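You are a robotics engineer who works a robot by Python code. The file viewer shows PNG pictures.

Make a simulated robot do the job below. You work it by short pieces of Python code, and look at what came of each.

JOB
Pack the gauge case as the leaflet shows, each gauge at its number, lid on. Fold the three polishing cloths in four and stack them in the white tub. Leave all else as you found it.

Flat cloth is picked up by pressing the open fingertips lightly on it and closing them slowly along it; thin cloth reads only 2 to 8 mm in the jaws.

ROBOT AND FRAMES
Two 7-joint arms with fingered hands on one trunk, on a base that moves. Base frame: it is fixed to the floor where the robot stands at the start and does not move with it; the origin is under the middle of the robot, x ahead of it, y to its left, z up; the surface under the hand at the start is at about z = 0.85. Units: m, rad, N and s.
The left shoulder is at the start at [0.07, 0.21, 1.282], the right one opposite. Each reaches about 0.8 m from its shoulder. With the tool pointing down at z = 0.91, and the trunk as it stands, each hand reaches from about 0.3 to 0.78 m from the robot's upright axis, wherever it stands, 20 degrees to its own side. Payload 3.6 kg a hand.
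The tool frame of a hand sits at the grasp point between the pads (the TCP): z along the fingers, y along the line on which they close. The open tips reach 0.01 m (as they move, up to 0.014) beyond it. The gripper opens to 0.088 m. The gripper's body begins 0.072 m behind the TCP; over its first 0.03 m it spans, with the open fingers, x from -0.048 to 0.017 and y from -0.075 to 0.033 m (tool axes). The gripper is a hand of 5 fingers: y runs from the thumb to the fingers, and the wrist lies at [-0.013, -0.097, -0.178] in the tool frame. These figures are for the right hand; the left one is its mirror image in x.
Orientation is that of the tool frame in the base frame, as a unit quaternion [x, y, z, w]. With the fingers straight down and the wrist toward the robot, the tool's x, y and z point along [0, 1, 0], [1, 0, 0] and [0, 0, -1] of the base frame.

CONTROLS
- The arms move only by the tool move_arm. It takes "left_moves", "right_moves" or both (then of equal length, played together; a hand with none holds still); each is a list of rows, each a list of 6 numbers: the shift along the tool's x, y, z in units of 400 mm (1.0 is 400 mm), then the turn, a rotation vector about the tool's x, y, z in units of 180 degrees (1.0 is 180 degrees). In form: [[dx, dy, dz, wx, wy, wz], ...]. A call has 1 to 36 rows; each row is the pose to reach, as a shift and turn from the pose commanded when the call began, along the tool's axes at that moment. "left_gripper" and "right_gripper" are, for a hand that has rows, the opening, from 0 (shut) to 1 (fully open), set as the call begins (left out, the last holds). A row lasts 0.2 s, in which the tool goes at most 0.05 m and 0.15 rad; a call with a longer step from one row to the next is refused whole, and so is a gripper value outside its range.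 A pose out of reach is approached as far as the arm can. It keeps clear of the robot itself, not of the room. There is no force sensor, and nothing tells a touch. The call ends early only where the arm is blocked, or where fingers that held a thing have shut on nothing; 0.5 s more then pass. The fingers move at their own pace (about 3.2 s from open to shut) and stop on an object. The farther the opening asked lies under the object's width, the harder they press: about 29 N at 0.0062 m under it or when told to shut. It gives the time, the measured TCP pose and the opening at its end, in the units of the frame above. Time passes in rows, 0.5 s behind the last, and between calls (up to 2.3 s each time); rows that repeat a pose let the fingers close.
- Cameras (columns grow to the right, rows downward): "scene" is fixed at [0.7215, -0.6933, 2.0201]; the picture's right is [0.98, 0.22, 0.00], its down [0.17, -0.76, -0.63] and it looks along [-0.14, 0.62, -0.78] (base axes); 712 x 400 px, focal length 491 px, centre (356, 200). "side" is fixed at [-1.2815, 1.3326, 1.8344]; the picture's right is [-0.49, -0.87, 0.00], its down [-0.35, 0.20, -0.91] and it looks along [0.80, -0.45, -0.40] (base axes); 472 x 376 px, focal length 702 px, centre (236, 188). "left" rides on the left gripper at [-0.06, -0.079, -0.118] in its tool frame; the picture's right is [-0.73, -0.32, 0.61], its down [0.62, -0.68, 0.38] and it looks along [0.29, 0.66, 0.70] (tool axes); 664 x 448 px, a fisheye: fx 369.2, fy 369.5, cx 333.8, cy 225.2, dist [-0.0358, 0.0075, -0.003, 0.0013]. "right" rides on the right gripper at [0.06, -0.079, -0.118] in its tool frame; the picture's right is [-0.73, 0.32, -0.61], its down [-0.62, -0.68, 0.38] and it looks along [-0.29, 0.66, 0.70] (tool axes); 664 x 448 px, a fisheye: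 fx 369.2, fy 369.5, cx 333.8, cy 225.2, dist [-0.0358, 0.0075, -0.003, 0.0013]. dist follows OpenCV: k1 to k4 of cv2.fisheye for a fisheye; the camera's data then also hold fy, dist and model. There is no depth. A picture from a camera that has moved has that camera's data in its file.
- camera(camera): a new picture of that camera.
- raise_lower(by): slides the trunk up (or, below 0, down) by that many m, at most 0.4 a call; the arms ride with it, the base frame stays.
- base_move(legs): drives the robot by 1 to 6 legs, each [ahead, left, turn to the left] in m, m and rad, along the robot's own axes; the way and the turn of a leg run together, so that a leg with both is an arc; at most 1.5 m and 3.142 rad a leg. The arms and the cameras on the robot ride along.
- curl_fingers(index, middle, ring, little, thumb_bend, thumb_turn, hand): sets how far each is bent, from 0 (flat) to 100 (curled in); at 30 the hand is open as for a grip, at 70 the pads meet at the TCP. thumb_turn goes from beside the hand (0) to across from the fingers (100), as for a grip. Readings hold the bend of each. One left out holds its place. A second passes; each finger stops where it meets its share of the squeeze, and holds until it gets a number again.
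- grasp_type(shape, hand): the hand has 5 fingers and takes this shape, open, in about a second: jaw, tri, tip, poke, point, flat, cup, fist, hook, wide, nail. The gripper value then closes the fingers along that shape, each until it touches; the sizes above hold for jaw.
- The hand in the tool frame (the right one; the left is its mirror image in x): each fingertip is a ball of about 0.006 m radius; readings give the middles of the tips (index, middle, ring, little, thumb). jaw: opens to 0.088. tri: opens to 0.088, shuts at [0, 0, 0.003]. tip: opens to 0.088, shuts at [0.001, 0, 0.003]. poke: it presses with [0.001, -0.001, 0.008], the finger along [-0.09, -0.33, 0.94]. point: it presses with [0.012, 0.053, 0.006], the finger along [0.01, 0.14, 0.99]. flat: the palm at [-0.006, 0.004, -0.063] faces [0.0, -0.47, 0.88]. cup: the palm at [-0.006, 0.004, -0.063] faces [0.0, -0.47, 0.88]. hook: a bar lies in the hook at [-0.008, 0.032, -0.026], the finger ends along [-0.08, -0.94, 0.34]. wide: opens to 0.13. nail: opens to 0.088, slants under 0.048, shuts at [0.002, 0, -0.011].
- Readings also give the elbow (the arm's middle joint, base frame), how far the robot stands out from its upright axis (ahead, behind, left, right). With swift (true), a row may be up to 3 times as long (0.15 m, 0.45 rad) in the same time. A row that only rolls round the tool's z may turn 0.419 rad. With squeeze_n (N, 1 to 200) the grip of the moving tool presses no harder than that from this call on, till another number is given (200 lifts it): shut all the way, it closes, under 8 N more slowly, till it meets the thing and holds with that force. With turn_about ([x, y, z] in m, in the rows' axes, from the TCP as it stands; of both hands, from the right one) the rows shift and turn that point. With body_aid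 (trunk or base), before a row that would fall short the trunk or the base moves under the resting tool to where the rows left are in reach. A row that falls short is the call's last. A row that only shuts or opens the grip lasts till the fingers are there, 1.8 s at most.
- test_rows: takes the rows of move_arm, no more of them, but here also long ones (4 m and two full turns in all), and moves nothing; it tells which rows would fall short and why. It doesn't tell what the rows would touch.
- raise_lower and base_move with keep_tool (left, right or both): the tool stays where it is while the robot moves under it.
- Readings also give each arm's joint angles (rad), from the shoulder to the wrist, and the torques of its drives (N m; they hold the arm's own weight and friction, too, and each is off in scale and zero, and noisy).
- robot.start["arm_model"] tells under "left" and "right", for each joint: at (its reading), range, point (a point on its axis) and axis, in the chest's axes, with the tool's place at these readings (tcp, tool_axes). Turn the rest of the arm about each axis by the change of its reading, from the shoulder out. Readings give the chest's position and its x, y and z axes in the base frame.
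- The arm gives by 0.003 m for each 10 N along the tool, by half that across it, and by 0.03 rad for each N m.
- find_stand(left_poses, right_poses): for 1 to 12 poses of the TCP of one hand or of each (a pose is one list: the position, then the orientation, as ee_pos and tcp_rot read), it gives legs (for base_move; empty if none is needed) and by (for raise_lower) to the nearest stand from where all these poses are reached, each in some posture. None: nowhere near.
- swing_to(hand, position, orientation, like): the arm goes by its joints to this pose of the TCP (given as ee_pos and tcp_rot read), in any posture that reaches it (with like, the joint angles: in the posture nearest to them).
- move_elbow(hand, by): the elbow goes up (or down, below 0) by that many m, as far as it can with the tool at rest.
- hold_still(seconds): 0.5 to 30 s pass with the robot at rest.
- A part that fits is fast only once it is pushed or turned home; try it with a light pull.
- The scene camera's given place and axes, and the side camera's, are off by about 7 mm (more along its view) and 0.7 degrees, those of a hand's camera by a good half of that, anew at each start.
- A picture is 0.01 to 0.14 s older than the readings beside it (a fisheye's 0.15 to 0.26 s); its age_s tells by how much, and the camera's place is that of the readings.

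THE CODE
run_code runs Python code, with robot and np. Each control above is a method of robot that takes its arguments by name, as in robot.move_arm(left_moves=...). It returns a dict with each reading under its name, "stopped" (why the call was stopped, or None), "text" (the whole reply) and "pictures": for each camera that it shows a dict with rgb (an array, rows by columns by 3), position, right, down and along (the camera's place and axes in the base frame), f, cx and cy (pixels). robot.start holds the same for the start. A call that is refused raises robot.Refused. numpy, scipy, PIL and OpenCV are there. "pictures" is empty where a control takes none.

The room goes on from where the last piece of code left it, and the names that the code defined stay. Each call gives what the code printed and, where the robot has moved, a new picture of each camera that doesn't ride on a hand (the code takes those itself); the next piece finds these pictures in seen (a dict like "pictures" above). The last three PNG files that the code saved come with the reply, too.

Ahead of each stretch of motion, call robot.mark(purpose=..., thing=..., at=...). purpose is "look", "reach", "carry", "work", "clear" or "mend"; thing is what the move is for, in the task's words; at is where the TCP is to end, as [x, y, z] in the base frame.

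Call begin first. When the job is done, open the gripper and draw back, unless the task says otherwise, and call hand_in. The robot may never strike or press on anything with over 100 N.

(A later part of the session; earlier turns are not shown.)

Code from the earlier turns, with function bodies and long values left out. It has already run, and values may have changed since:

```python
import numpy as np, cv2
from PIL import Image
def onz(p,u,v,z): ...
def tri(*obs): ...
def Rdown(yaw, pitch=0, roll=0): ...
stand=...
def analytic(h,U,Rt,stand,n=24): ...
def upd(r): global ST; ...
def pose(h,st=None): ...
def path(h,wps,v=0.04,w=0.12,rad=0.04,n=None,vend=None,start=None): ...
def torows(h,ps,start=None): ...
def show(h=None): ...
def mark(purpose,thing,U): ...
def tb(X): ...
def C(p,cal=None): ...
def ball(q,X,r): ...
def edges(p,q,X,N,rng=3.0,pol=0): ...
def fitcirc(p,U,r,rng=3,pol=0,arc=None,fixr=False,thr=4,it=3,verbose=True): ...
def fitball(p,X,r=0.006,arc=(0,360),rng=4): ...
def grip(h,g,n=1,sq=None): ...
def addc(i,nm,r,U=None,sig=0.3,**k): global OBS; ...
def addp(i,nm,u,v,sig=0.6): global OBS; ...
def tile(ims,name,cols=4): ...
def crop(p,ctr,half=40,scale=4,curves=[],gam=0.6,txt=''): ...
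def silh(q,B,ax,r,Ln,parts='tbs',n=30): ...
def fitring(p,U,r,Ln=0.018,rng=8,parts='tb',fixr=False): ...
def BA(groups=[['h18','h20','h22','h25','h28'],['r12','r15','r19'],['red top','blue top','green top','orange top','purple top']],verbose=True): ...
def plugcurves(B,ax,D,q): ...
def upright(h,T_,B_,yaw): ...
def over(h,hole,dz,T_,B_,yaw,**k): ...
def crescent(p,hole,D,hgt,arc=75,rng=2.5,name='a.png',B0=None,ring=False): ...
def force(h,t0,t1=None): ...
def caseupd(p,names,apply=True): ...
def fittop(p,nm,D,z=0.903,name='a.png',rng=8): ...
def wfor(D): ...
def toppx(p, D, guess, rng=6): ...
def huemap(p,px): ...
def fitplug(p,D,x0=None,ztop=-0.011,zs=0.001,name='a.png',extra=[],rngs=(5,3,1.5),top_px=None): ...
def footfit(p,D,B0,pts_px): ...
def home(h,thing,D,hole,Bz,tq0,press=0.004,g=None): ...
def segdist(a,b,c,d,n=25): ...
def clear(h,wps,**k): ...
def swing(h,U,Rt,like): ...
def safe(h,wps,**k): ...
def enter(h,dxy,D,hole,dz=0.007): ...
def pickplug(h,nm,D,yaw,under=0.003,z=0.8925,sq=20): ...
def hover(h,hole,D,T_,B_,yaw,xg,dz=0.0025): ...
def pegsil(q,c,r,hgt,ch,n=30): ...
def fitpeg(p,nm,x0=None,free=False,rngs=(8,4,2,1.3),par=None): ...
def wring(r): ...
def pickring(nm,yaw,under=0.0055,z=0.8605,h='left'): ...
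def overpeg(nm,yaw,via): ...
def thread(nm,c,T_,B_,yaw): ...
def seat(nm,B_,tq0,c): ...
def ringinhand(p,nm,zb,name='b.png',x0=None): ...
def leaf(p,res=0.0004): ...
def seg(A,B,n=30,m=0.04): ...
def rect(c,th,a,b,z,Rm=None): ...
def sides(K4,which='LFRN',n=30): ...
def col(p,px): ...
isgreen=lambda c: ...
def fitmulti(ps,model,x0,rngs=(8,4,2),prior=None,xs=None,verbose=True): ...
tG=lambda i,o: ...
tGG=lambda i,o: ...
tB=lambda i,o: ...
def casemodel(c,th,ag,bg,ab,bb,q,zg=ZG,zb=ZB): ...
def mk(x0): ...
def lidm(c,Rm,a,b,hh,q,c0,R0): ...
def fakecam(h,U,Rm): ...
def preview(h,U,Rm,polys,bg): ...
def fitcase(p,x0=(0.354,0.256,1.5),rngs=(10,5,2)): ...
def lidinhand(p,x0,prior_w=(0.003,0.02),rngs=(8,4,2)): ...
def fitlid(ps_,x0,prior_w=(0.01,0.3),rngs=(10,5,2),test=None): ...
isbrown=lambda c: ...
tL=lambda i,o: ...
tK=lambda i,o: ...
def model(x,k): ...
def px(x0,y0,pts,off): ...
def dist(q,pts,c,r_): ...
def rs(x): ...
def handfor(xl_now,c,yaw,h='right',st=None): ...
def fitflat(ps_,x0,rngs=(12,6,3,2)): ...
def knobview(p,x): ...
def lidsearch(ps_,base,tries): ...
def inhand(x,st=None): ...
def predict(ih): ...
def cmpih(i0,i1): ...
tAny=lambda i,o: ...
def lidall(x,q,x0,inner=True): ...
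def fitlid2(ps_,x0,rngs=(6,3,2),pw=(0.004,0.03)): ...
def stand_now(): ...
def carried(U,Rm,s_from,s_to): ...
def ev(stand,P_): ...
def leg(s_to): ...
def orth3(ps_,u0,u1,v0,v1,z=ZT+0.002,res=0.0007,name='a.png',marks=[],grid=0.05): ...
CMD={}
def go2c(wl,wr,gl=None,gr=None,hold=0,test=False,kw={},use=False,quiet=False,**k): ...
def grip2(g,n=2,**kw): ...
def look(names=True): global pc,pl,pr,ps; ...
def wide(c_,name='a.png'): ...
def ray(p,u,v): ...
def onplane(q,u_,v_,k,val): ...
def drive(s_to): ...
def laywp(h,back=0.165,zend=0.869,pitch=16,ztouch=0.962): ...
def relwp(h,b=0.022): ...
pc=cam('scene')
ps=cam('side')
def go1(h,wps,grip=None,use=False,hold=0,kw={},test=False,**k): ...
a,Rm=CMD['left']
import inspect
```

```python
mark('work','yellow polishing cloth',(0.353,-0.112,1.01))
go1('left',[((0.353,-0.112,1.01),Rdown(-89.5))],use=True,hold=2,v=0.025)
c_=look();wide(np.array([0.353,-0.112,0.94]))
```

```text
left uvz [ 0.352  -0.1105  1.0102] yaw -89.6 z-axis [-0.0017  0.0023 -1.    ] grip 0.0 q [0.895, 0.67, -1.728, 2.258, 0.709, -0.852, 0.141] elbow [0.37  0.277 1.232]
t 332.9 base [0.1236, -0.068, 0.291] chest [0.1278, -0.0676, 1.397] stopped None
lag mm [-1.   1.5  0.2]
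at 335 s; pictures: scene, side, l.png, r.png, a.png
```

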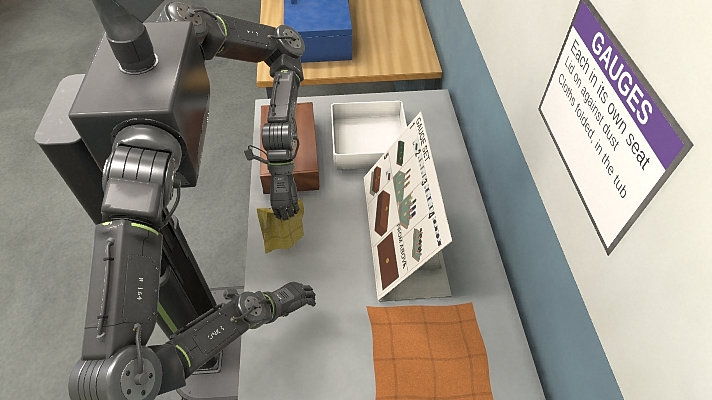

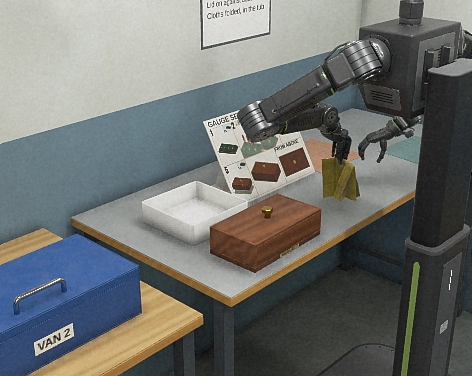

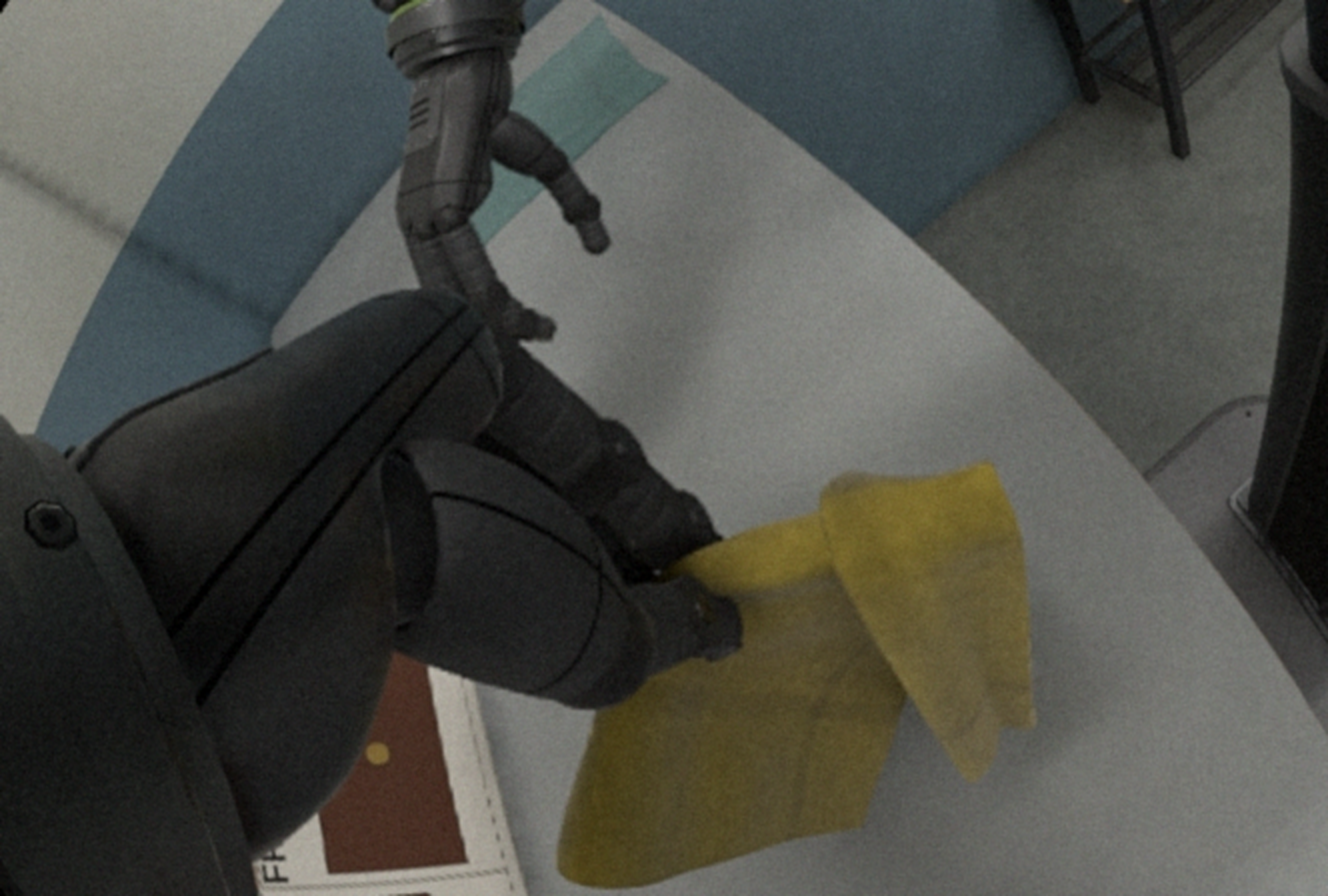

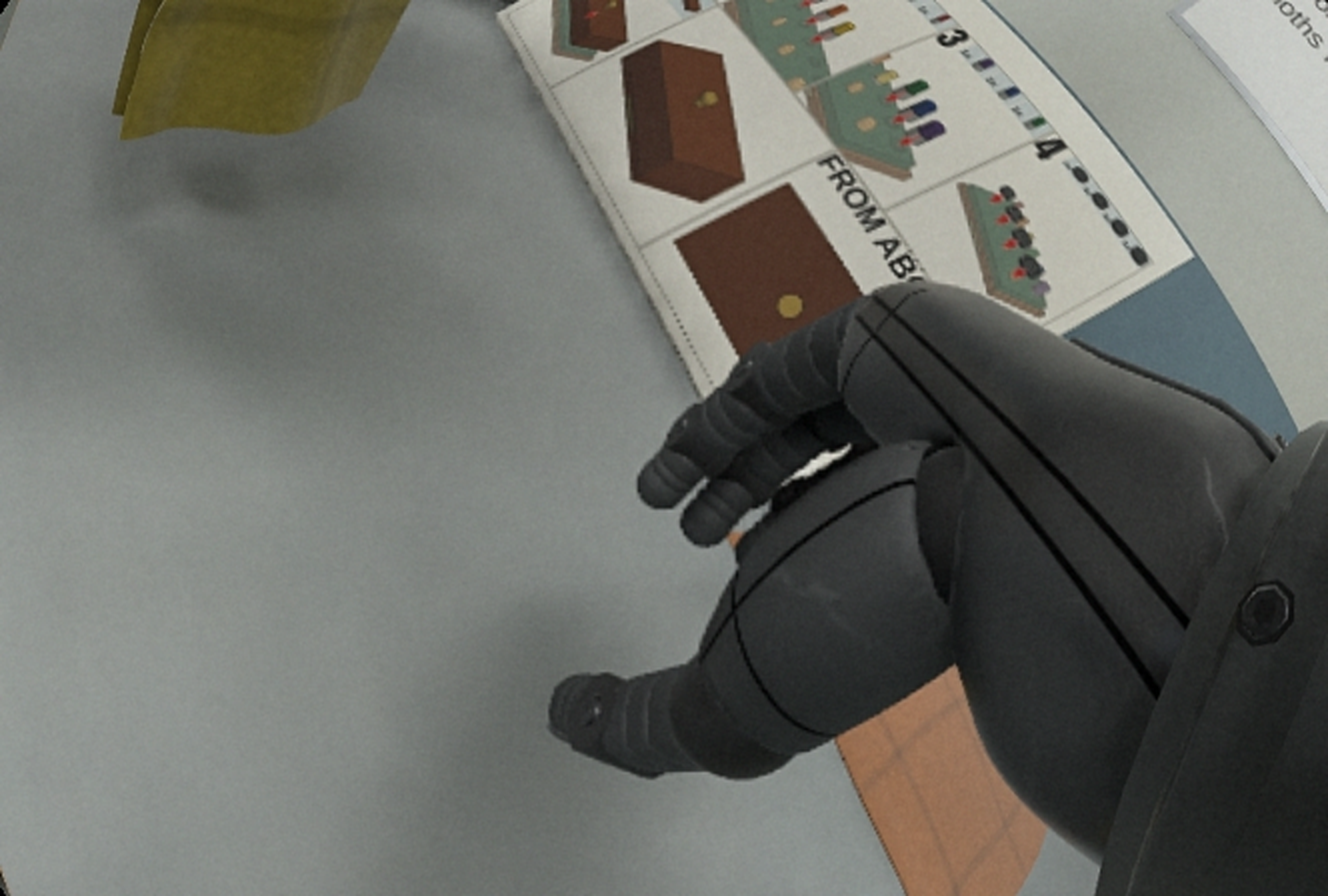

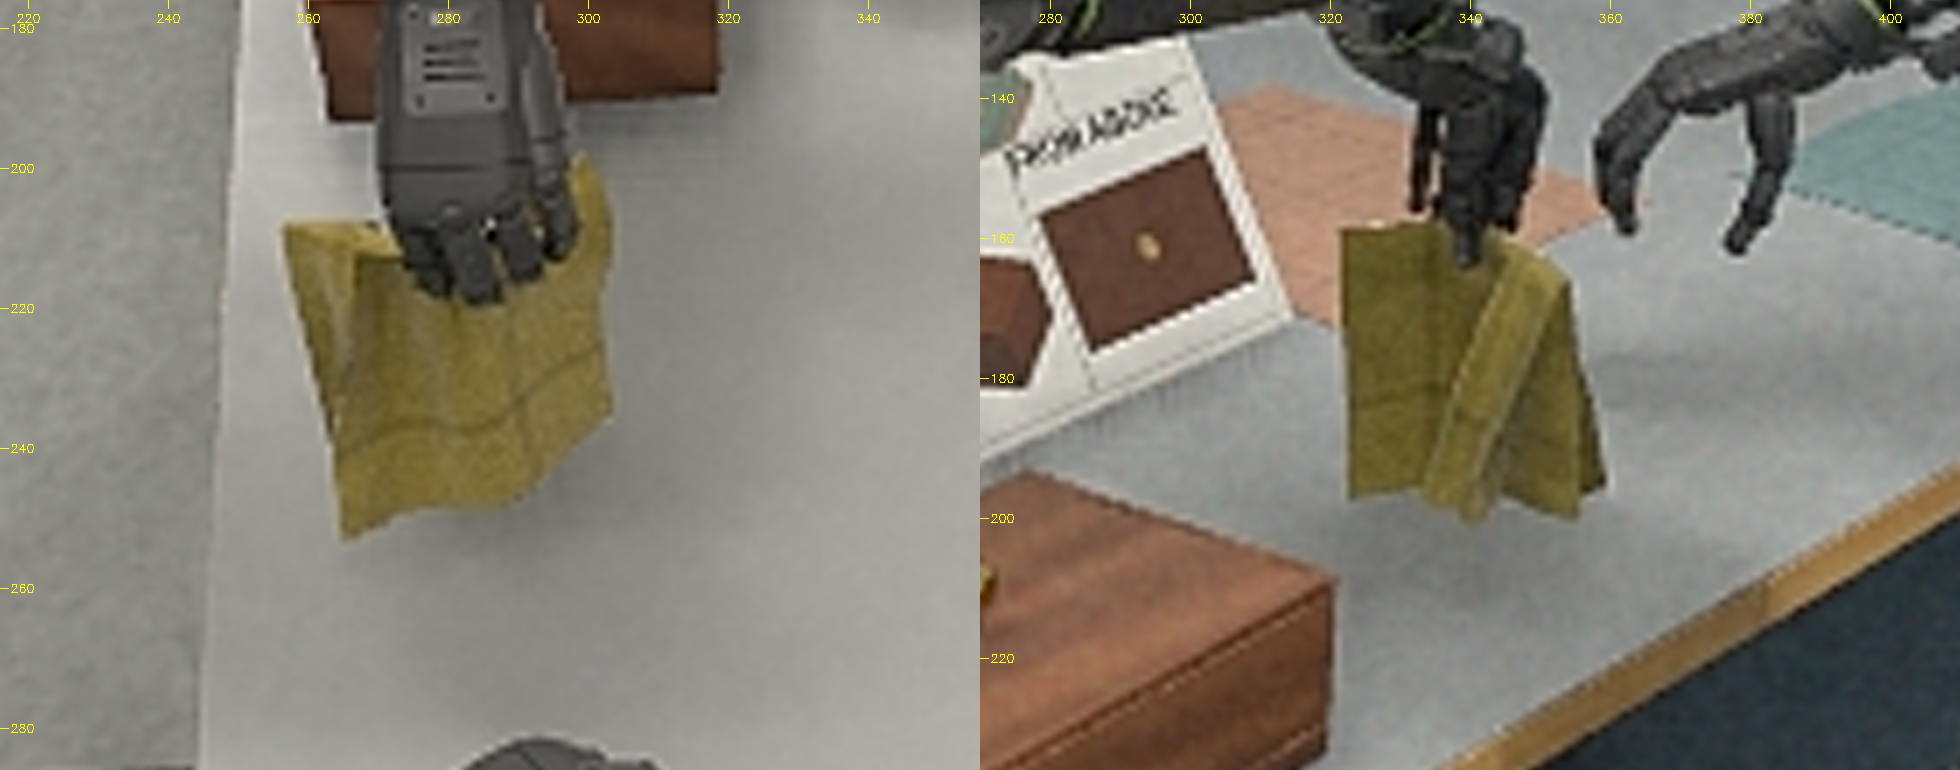

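```python
s=stand_now()
Pp=[('a','left',(0.46,0.29,1.08),0,10),('b','left',(0.50,0.29,1.02),0,5),('c','left',(0.60,0.29,0.94),0,0),('d','left',(0.65,0.29,0.872),0,0),('e','left',(0.67,0.29,0.872),0,-10),('f','left',(0.67,0.29,0.96),0,0),('g','left',(0.67,0.29,0.872),0,-20)]
for st in [(0.098,-0.10,0,0.115),(0.098,-0.10,0,0.05),(0.098,0.0,0,0.115),(0.12,0.05,0,0.115),(0.15,0.08,0,0.115),(0.15,0.08,0,0.05),(0.14,-0.10,0,0.115),(0.14,-0.10,15,0.115)]:
    ev(stand(*st),Pp)
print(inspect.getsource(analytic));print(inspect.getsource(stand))
print([ (j['range']) for j in robot.start['arm_model']['left']['joints']] if 'joints' in robot.start['arm_model']['left'] else robot.start['arm_model']['left'])
```

```text
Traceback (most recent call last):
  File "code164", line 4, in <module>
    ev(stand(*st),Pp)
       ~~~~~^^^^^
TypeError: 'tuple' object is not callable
at 335 s; pictures: none, as the robot has not moved
```

```python
for st in [(0.098,-0.10,0,0.115),(0.098,-0.10,0,0.05),(0.098,0.0,0,0.115),(0.12,0.05,0,0.115),(0.15,0.08,0,0.115),(0.15,0.08,0,0.05),(0.14,-0.10,0,0.115),(0.14,-0.10,15,0.115)]:
    ev(st,Pp)
W1=[((0.365,-0.03,1.06),Rdown(-70,3)),((0.42,0.17,1.085),Rdown(-25,8)),((0.47,0.29,1.075),Rdown(0,8))]
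W2=[((0.50,0.29,1.02),Rdown(0,5)),((0.56,0.29,0.985),Rdown(0,2)),((0.60,0.29,0.94),Rdown(0,0)),((0.648,0.29,0.872),Rdown(0,0))]
go1('left',W1,use=True,test=True);go1('left',W1+W2,use=True,test=True,v=0.049,w=0.149)
```

```text
(0.098, -0.1, 0, 0.115) a:m0.23 c0.29 b:m0.47 c0.32 c:m0.84 c0.33 d:m0.94 c0.29 e:m0.62 c0.26 f:m0.72 c0.31 g:--
(0.098, -0.1, 0, 0.05) a:m0.12 c0.29 b:m0.33 c0.30 c:m0.70 c0.34 d:m0.79 c0.31 e:m0.58 c0.29 f:m0.58 c0.32 g:m0.44 c0.28
(0.098, 0.0, 0, 0.115) a:m0.03 c0.20 b:m0.30 c0.24 c:m0.63 c0.30 d:m0.83 c0.27 e:m0.67 c0.26 f:m0.60 c0.29 g:m0.54 c0.25
(0.12, 0.05, 0, 0.115) a:-- b:m0.19 c0.20 c:m0.52 c0.27 d:m0.72 c0.27 e:m0.60 c0.26 f:m0.51 c0.28 g:m0.48 c0.25
(0.15, 0.08, 0, 0.115) a:-- b:m0.11 c0.16 c:m0.43 c0.25 d:m0.63 c0.27 e:m0.54 c0.26 f:m0.44 c0.27 g:m0.44 c0.25
(0.15, 0.08, 0, 0.05) a:-- b:-- c:m0.30 c0.24 d:m0.47 c0.27 e:m0.40 c0.28 f:m0.32 c0.28 g:m0.34 c0.28
(0.14, -0.1, 0, 0.115) a:m0.15 c0.28 b:m0.37 c0.30 c:m0.87 c0.34 d:m1.01 c0.31 e:m0.74 c0.29 f:m0.75 c0.33 g:m0.56 c0.27
(0.14, -0.1, 15, 0.115) a:m0.24 c0.26 b:m0.48 c0.29 c:m0.70 c0.29 d:m0.88 c0.25 e:m0.49 c0.23 f:m0.65 c0.27 g:--
15 left hand would fall short: row 4, 5, 6, 7, 8, 9, 10, 11, 12 (row 4: joint 4 at its end (1 is at the shoulder); short by 0.017 m and 0.07 rad; another posture of the arm reaches the last pose; with body_aid the robot looks for a place from which the rows are in reach)
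18 left hand would fall short: row 3, 4, 5, 6, 7, 8, 9, 10 (row 3: joint 4 at its end (1 is at the shoulder); short by 0.006 m and 0.017 rad; another posture of the arm reaches the last pose; with body_aid the robot looks for a place from which the rows are in reach)
at 335 s; pictures: scene, side
```

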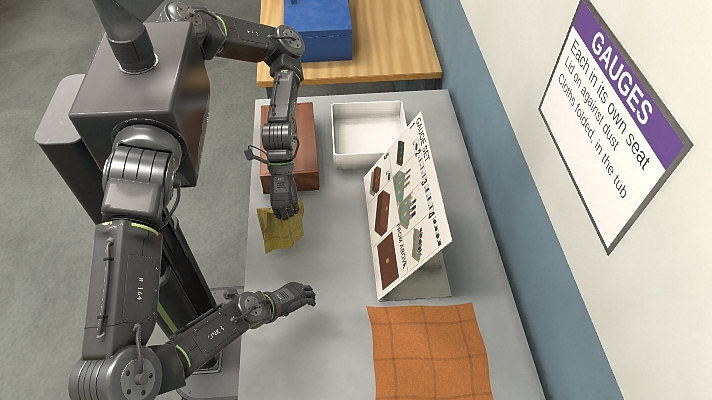

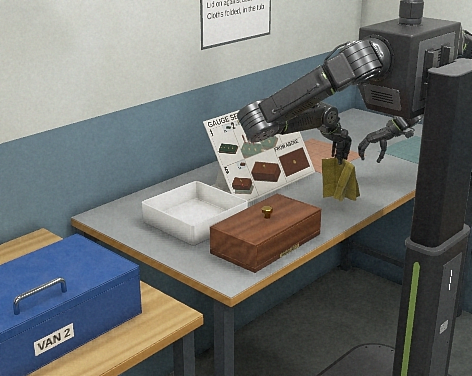

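```python
W1=[((0.45,-0.06,1.04),Rdown(-62,3)),((0.50,0.12,1.075),Rdown(-18,8)),((0.485,0.29,1.06),Rdown(0,8))]
go1('left',W1,use=True,test=True,rad=0.08);go1('left',W1+W2,use=True,test=True,v=0.049,w=0.149)
```

```text
16 every row is in reach
19 every row is in reach
at 335 s; pictures: scene, side
```

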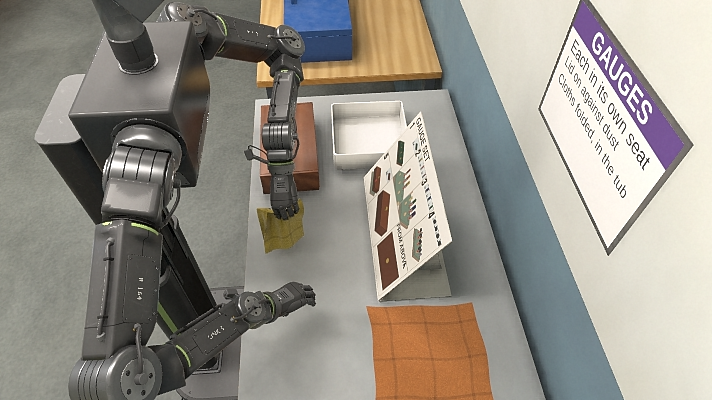

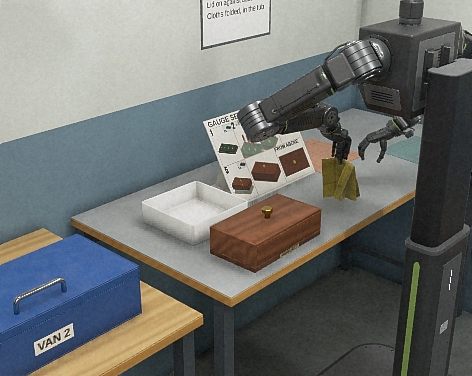

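```python
mark('carry','yellow polishing cloth',(0.648,0.29,0.872))
go1('left',W1,use=True,rad=0.08,v=0.032,w=0.11)
c_=look();wide(np.array([0.55,0.29,0.95]))
```

```text
left uvz [0.4837 0.2908 1.0596] yaw 0.2 z-axis [ 0.1357  0.0014 -0.9907] grip 0.0 q [0.517, 1.709, -1.283, 2.203, 0.04, -0.506, 1.58] elbow [0.172 0.417 1.414]
t 339.6 base [0.1236, -0.068, 0.291] chest [0.1267, -0.0664, 1.3972] stopped None
lag mm [-1.3  0.8 -0.4]
at 340 s; pictures: scene, side, l.png, r.png, a.png
```

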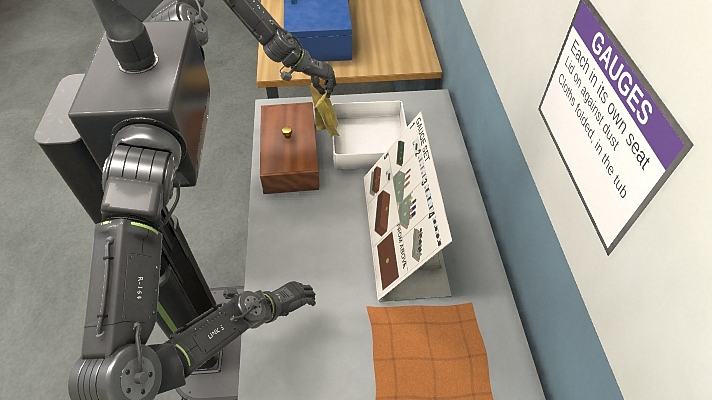

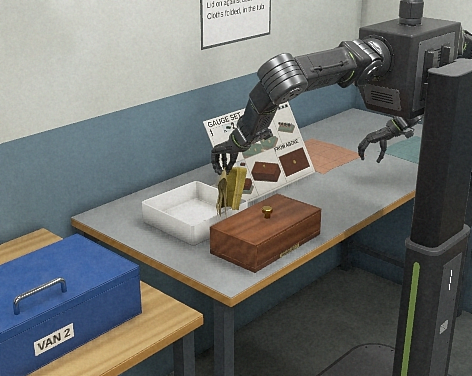

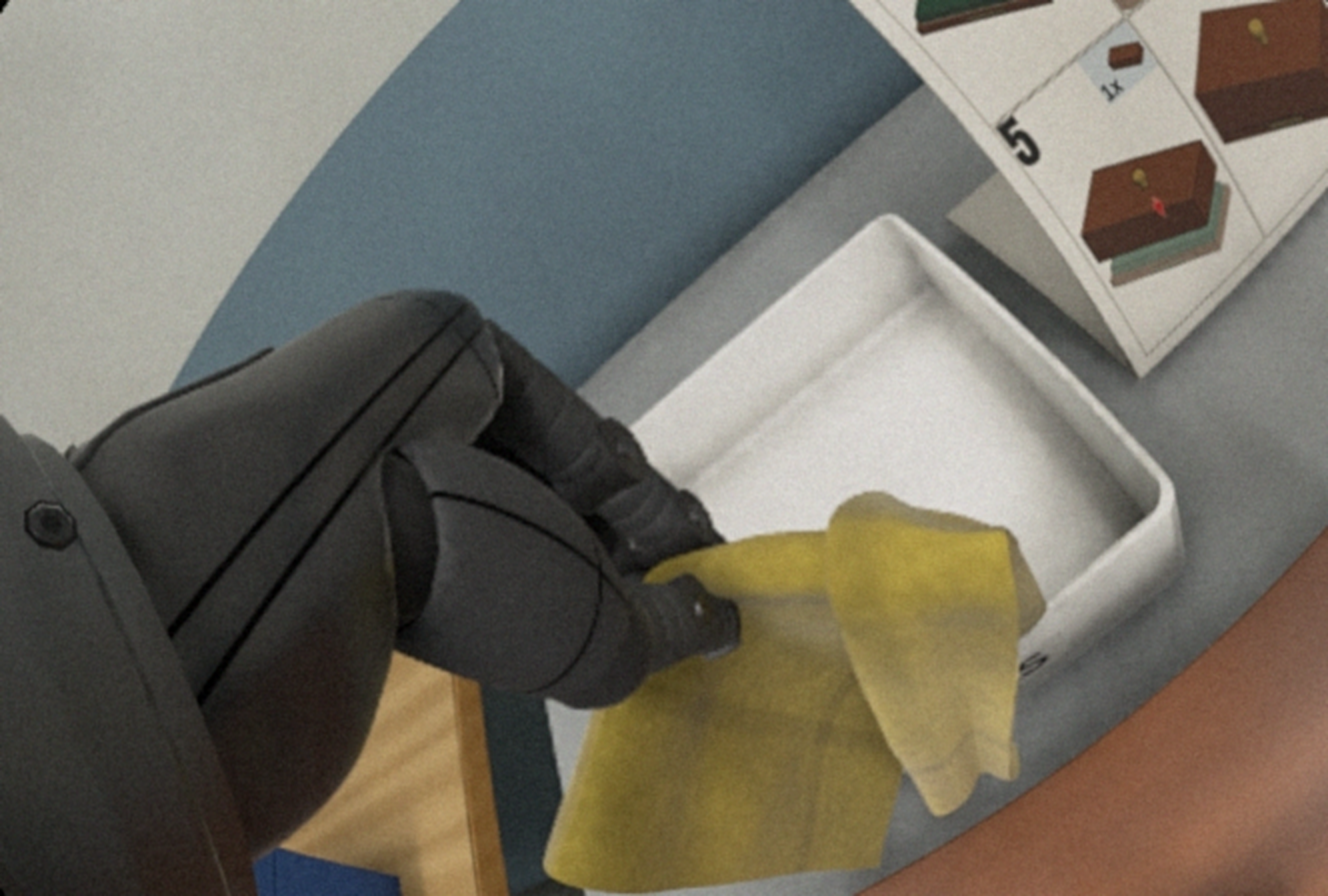

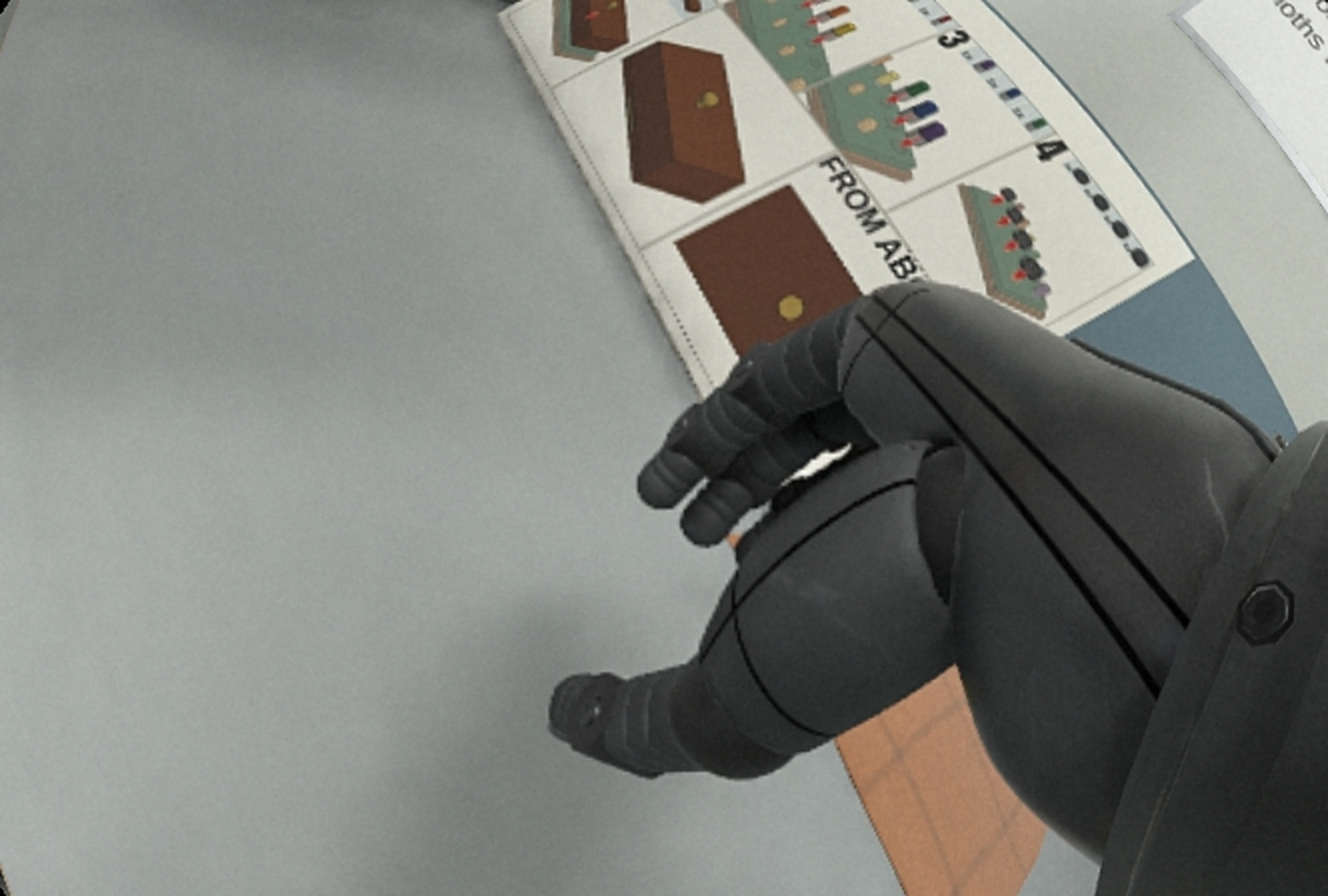

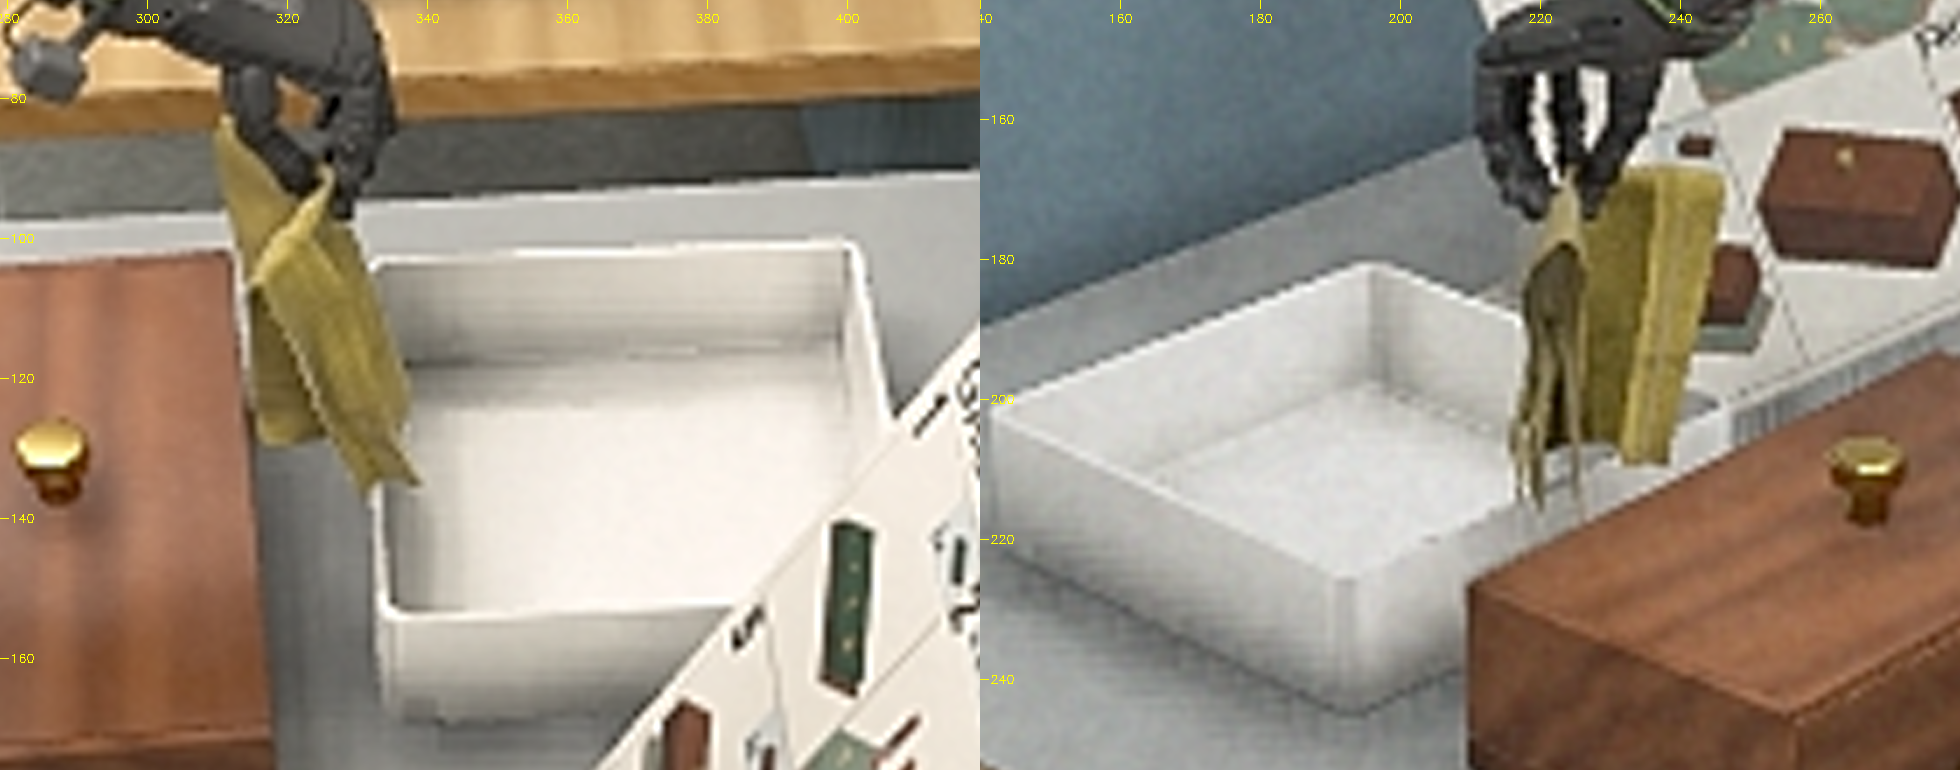

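```python
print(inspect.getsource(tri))
cs_,cd_=C(pc),C(ps)
for a,b in [((331.5,136.5),(238,209)),((316,129),(225.5,214)),((315,106),(246,169)),((311,83),(223,178))]:
    print(tri([(cs_,a),(cd_,b)]))
print([onplane(cs_,a,np.array([0,0,0.93]),np.array([0,0,1.])) for a in [(338.5,135),(337,125)]] if False else [onz(cs_,a,0.935) for a in [(338.5,135),(337,125),(331.5,136.5),(316,129)]])
print([onz(cs_,a,0.915) for a in [(332,103.5),(334,153.5),(401,100.5)]])
```

```text
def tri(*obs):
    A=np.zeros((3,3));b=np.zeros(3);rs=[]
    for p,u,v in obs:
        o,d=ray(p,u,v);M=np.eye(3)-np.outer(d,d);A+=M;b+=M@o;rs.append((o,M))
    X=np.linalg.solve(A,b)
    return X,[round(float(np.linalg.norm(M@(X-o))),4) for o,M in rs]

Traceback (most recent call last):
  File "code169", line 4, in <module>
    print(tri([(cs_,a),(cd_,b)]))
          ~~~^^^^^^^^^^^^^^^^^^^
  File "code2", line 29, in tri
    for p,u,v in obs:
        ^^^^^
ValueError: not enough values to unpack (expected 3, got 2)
at 340 s; pictures: none, as the robot has not moved
```

```python
for a,b in [((331.5,136.5),(238,209)),((316,129),(225.5,214)),((315,106),(246,169)),((311,83),(223,178))]:
    print(tri((cs_,*a),(cd_,*b)))
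print([onz(cs_,*a,0.935) for a in [(338.5,135),(337,125),(331.5,136.5),(316,129)]])
print([onz(cs_,*a,0.915) for a in [(332,103.5),(334,153.5),(401,100.5)]])
```

```text
(array([0.4847, 0.2436, 0.9235]), [0.0079, 0.0079])
(array([0.4543, 0.3012, 0.9246]), [0.0149, 0.0149])
(array([0.4473, 0.24  , 1.0602]), [0.0007, 0.0007])
(array([0.4392, 0.3428, 1.0645]), [0.0012, 0.0012])
[array([0.513 , 0.2439, 0.935 ]), array([0.5107, 0.2895, 0.935 ]), array([0.4909, 0.2389, 0.935 ]), array([0.4434, 0.2763, 0.935 ])]
[array([0.4997, 0.4174, 0.915 ]), array([0.4953, 0.1844, 0.915 ]), array([0.7343, 0.4146, 0.915 ])]
at 340 s; pictures: none, as the robot has not moved
```

```python
W2=[((0.478,0.292,1.028),Rdown(0,-3)),((0.52,0.292,1.015),Rdown(0,-5)),((0.565,0.292,0.987),Rdown(0,-8))]
W3=[((0.61,0.292,0.94),Rdown(0,-8)),((0.655,0.292,0.874),Rdown(0,-8))]
go1('left',W2+W3,use=True,test=True,v=0.016,rad=0.02)
go1('left',W2,use=True,v=0.016,w=0.07,rad=0.02)
c_=look();wide(np.array([0.55,0.29,0.93]))
```

```text
18 every row is in reach
left uvz [0.5637 0.2923 0.9867] yaw -0.1 z-axis [-0.1401 -0.0017 -0.9901] grip 0.0 q [0.651, 1.286, -1.187, 1.719, 0.888, -0.681, 0.689] elbow [0.249 0.396 1.315]
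t 342.7 base [0.1236, -0.068, 0.291] chest [0.1275, -0.0662, 1.3971] stopped None
lag mm [-1.3  0.3 -0.3]
at 343 s; pictures: scene, side, l.png, r.png, a.png
```

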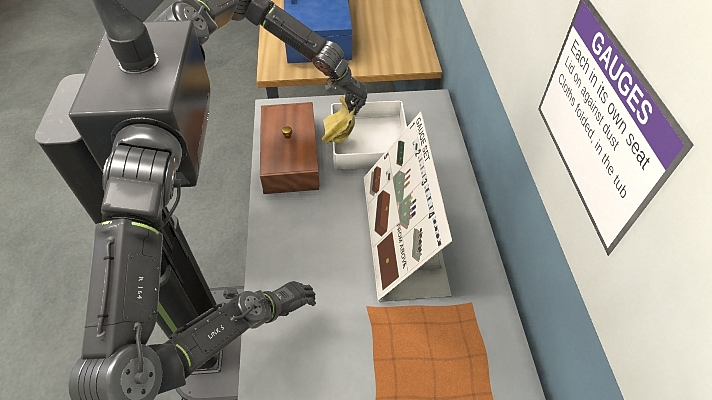

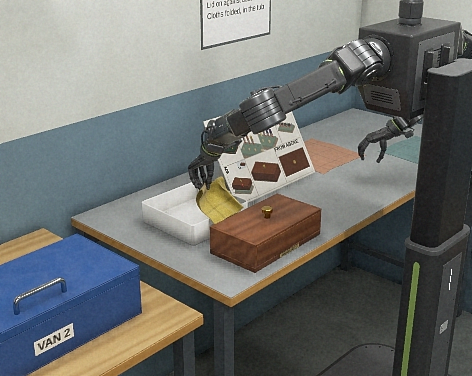

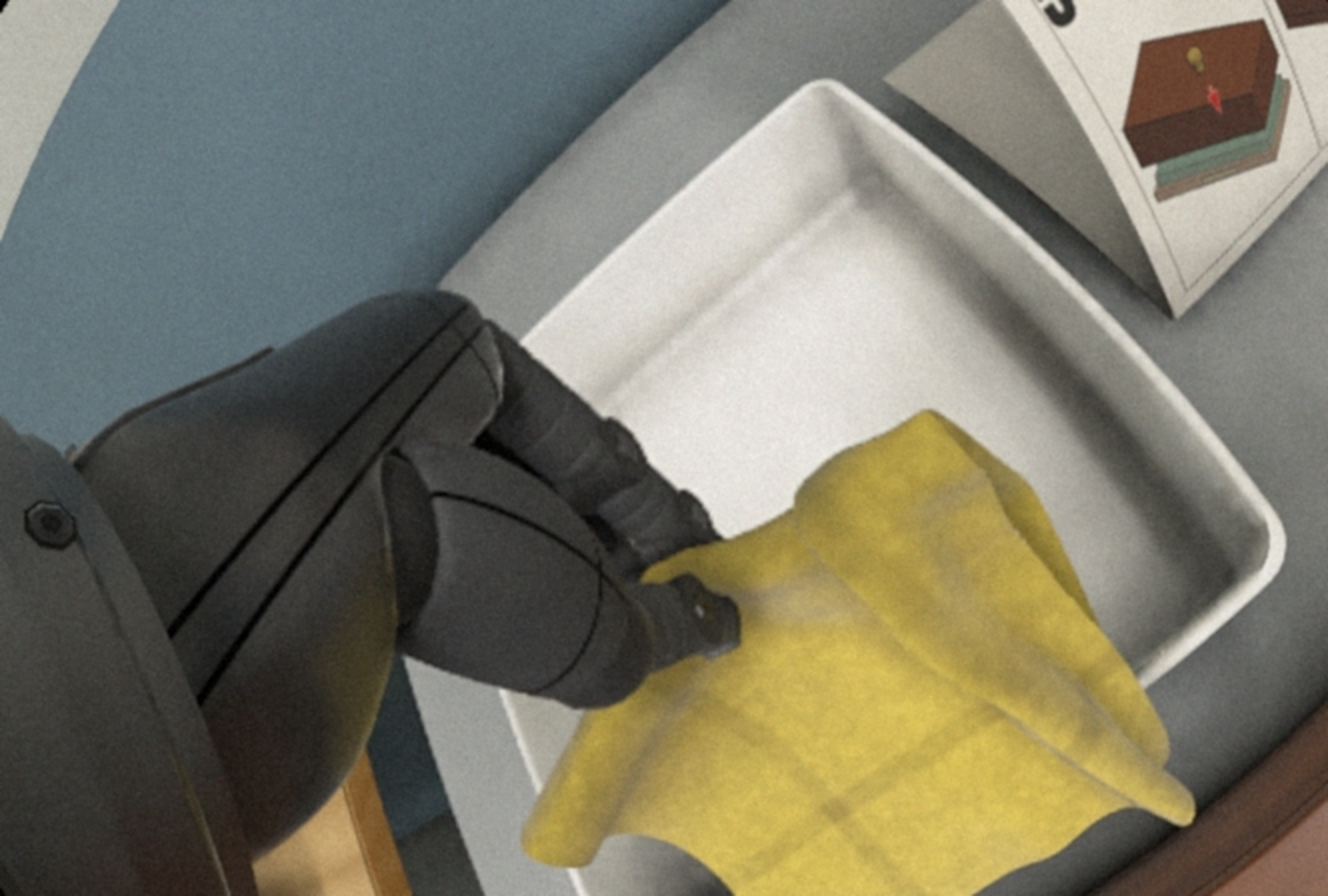

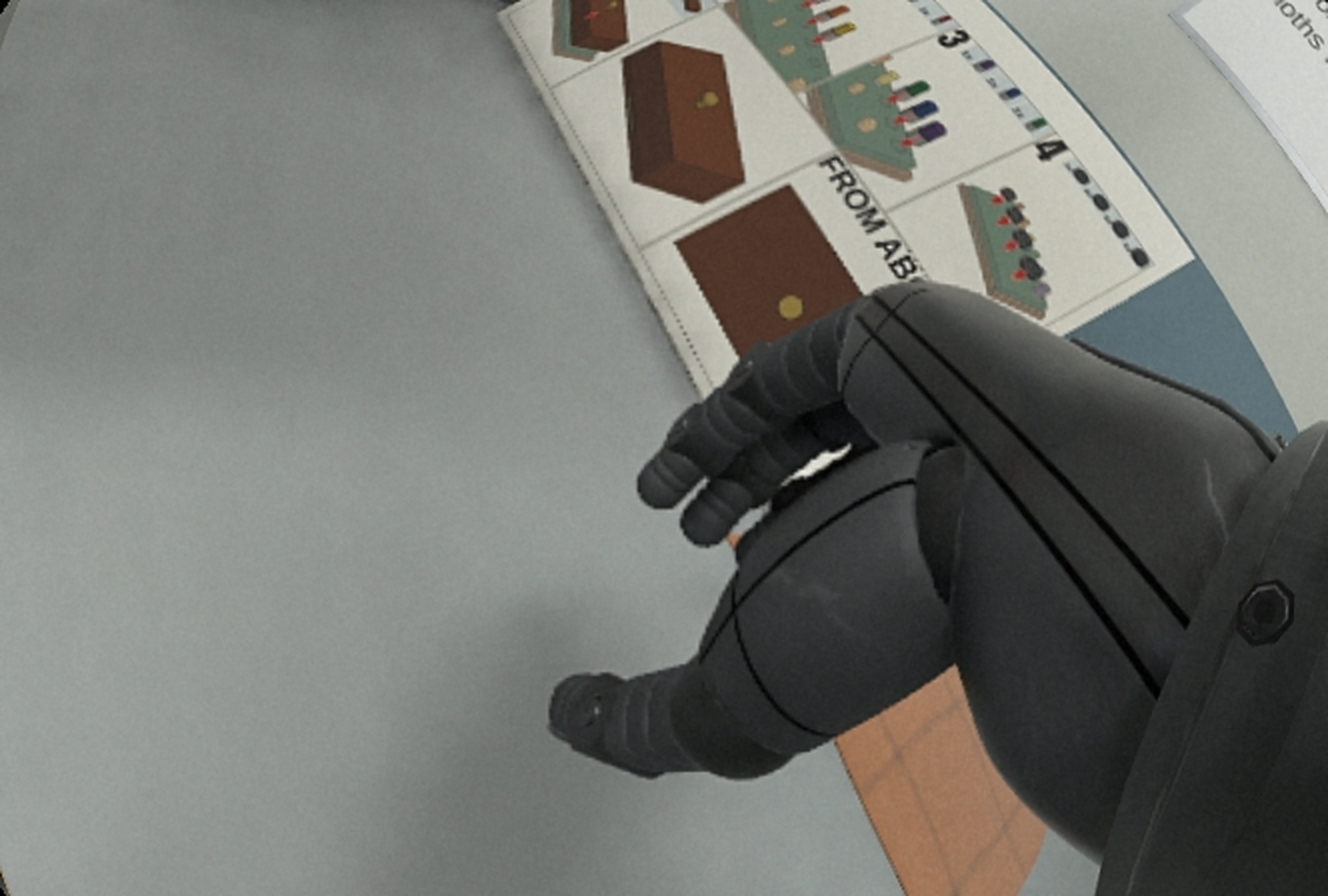

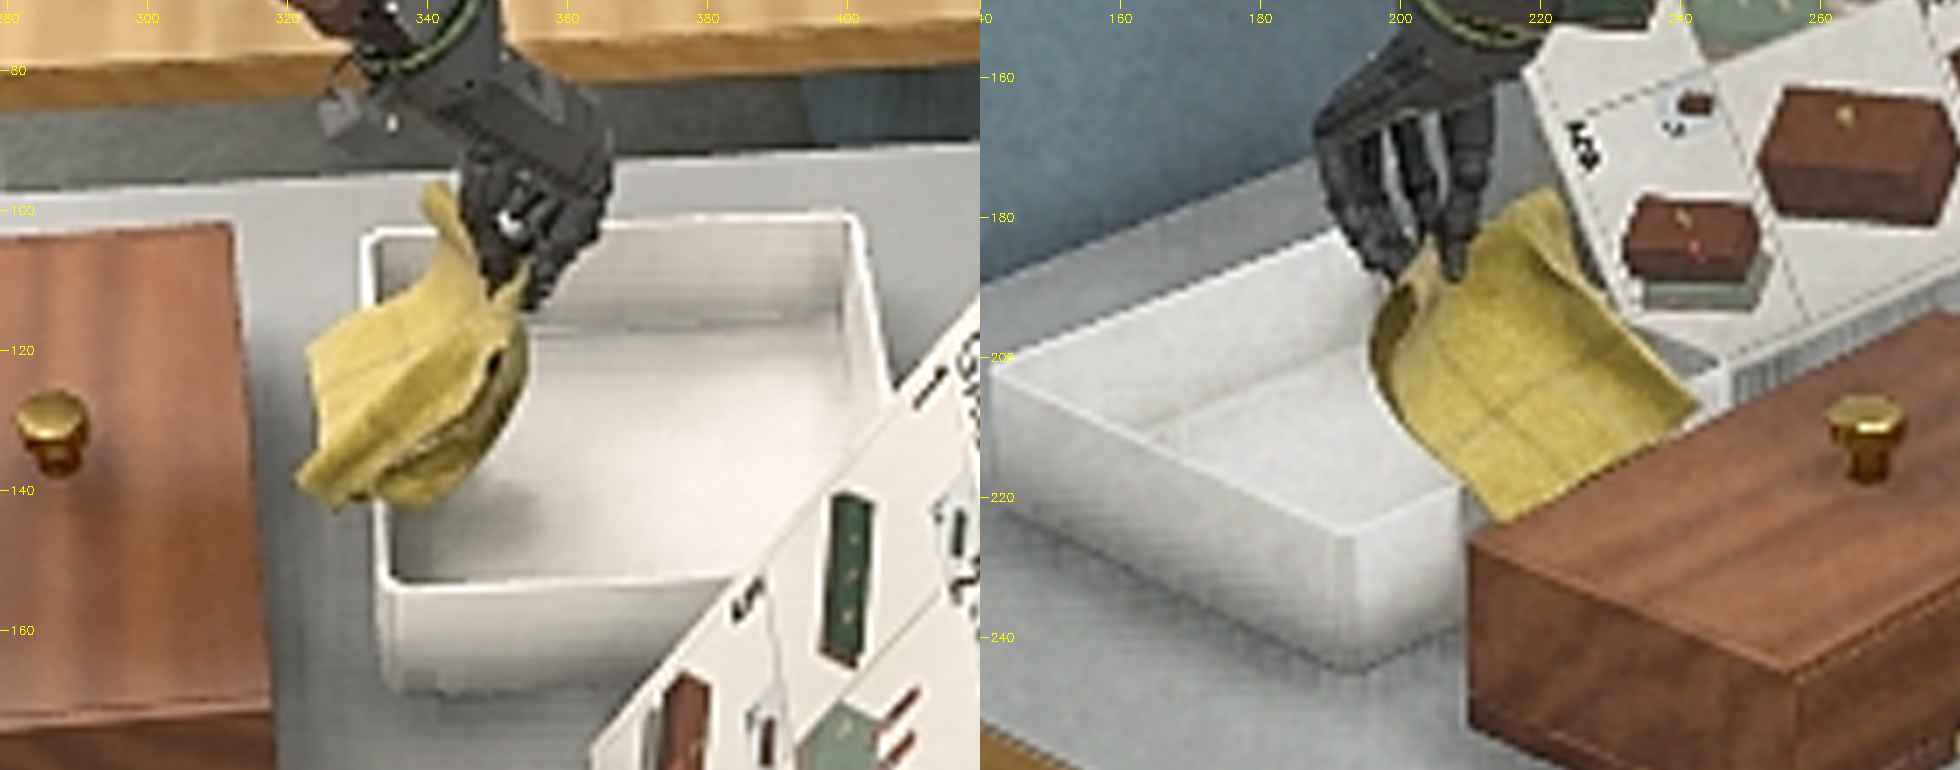

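```python
W3=[((0.615,0.294,0.945),Rdown(0,-8)),((0.66,0.295,0.876),Rdown(0,-8))]
go1('left',W3,use=True,v=0.016,w=0.07,rad=0.02,hold=1)
c_=look();wide(np.array([0.60,0.29,0.90]))
```

```text
left uvz [0.6591 0.2951 0.8759] yaw -0.1 z-axis [-0.1401 -0.0017 -0.9901] grip 0.0 q [0.737, 0.764, -1.201, 0.873, 1.183, -0.513, 0.145] elbow [0.341 0.301 1.226]
t 345.3 base [0.1236, -0.068, 0.291] chest [0.1281, -0.0666, 1.3971] stopped None
lag mm [-0.9  0.1 -0.1]
at 345 s; pictures: scene, side, l.png, r.png, a.png
```

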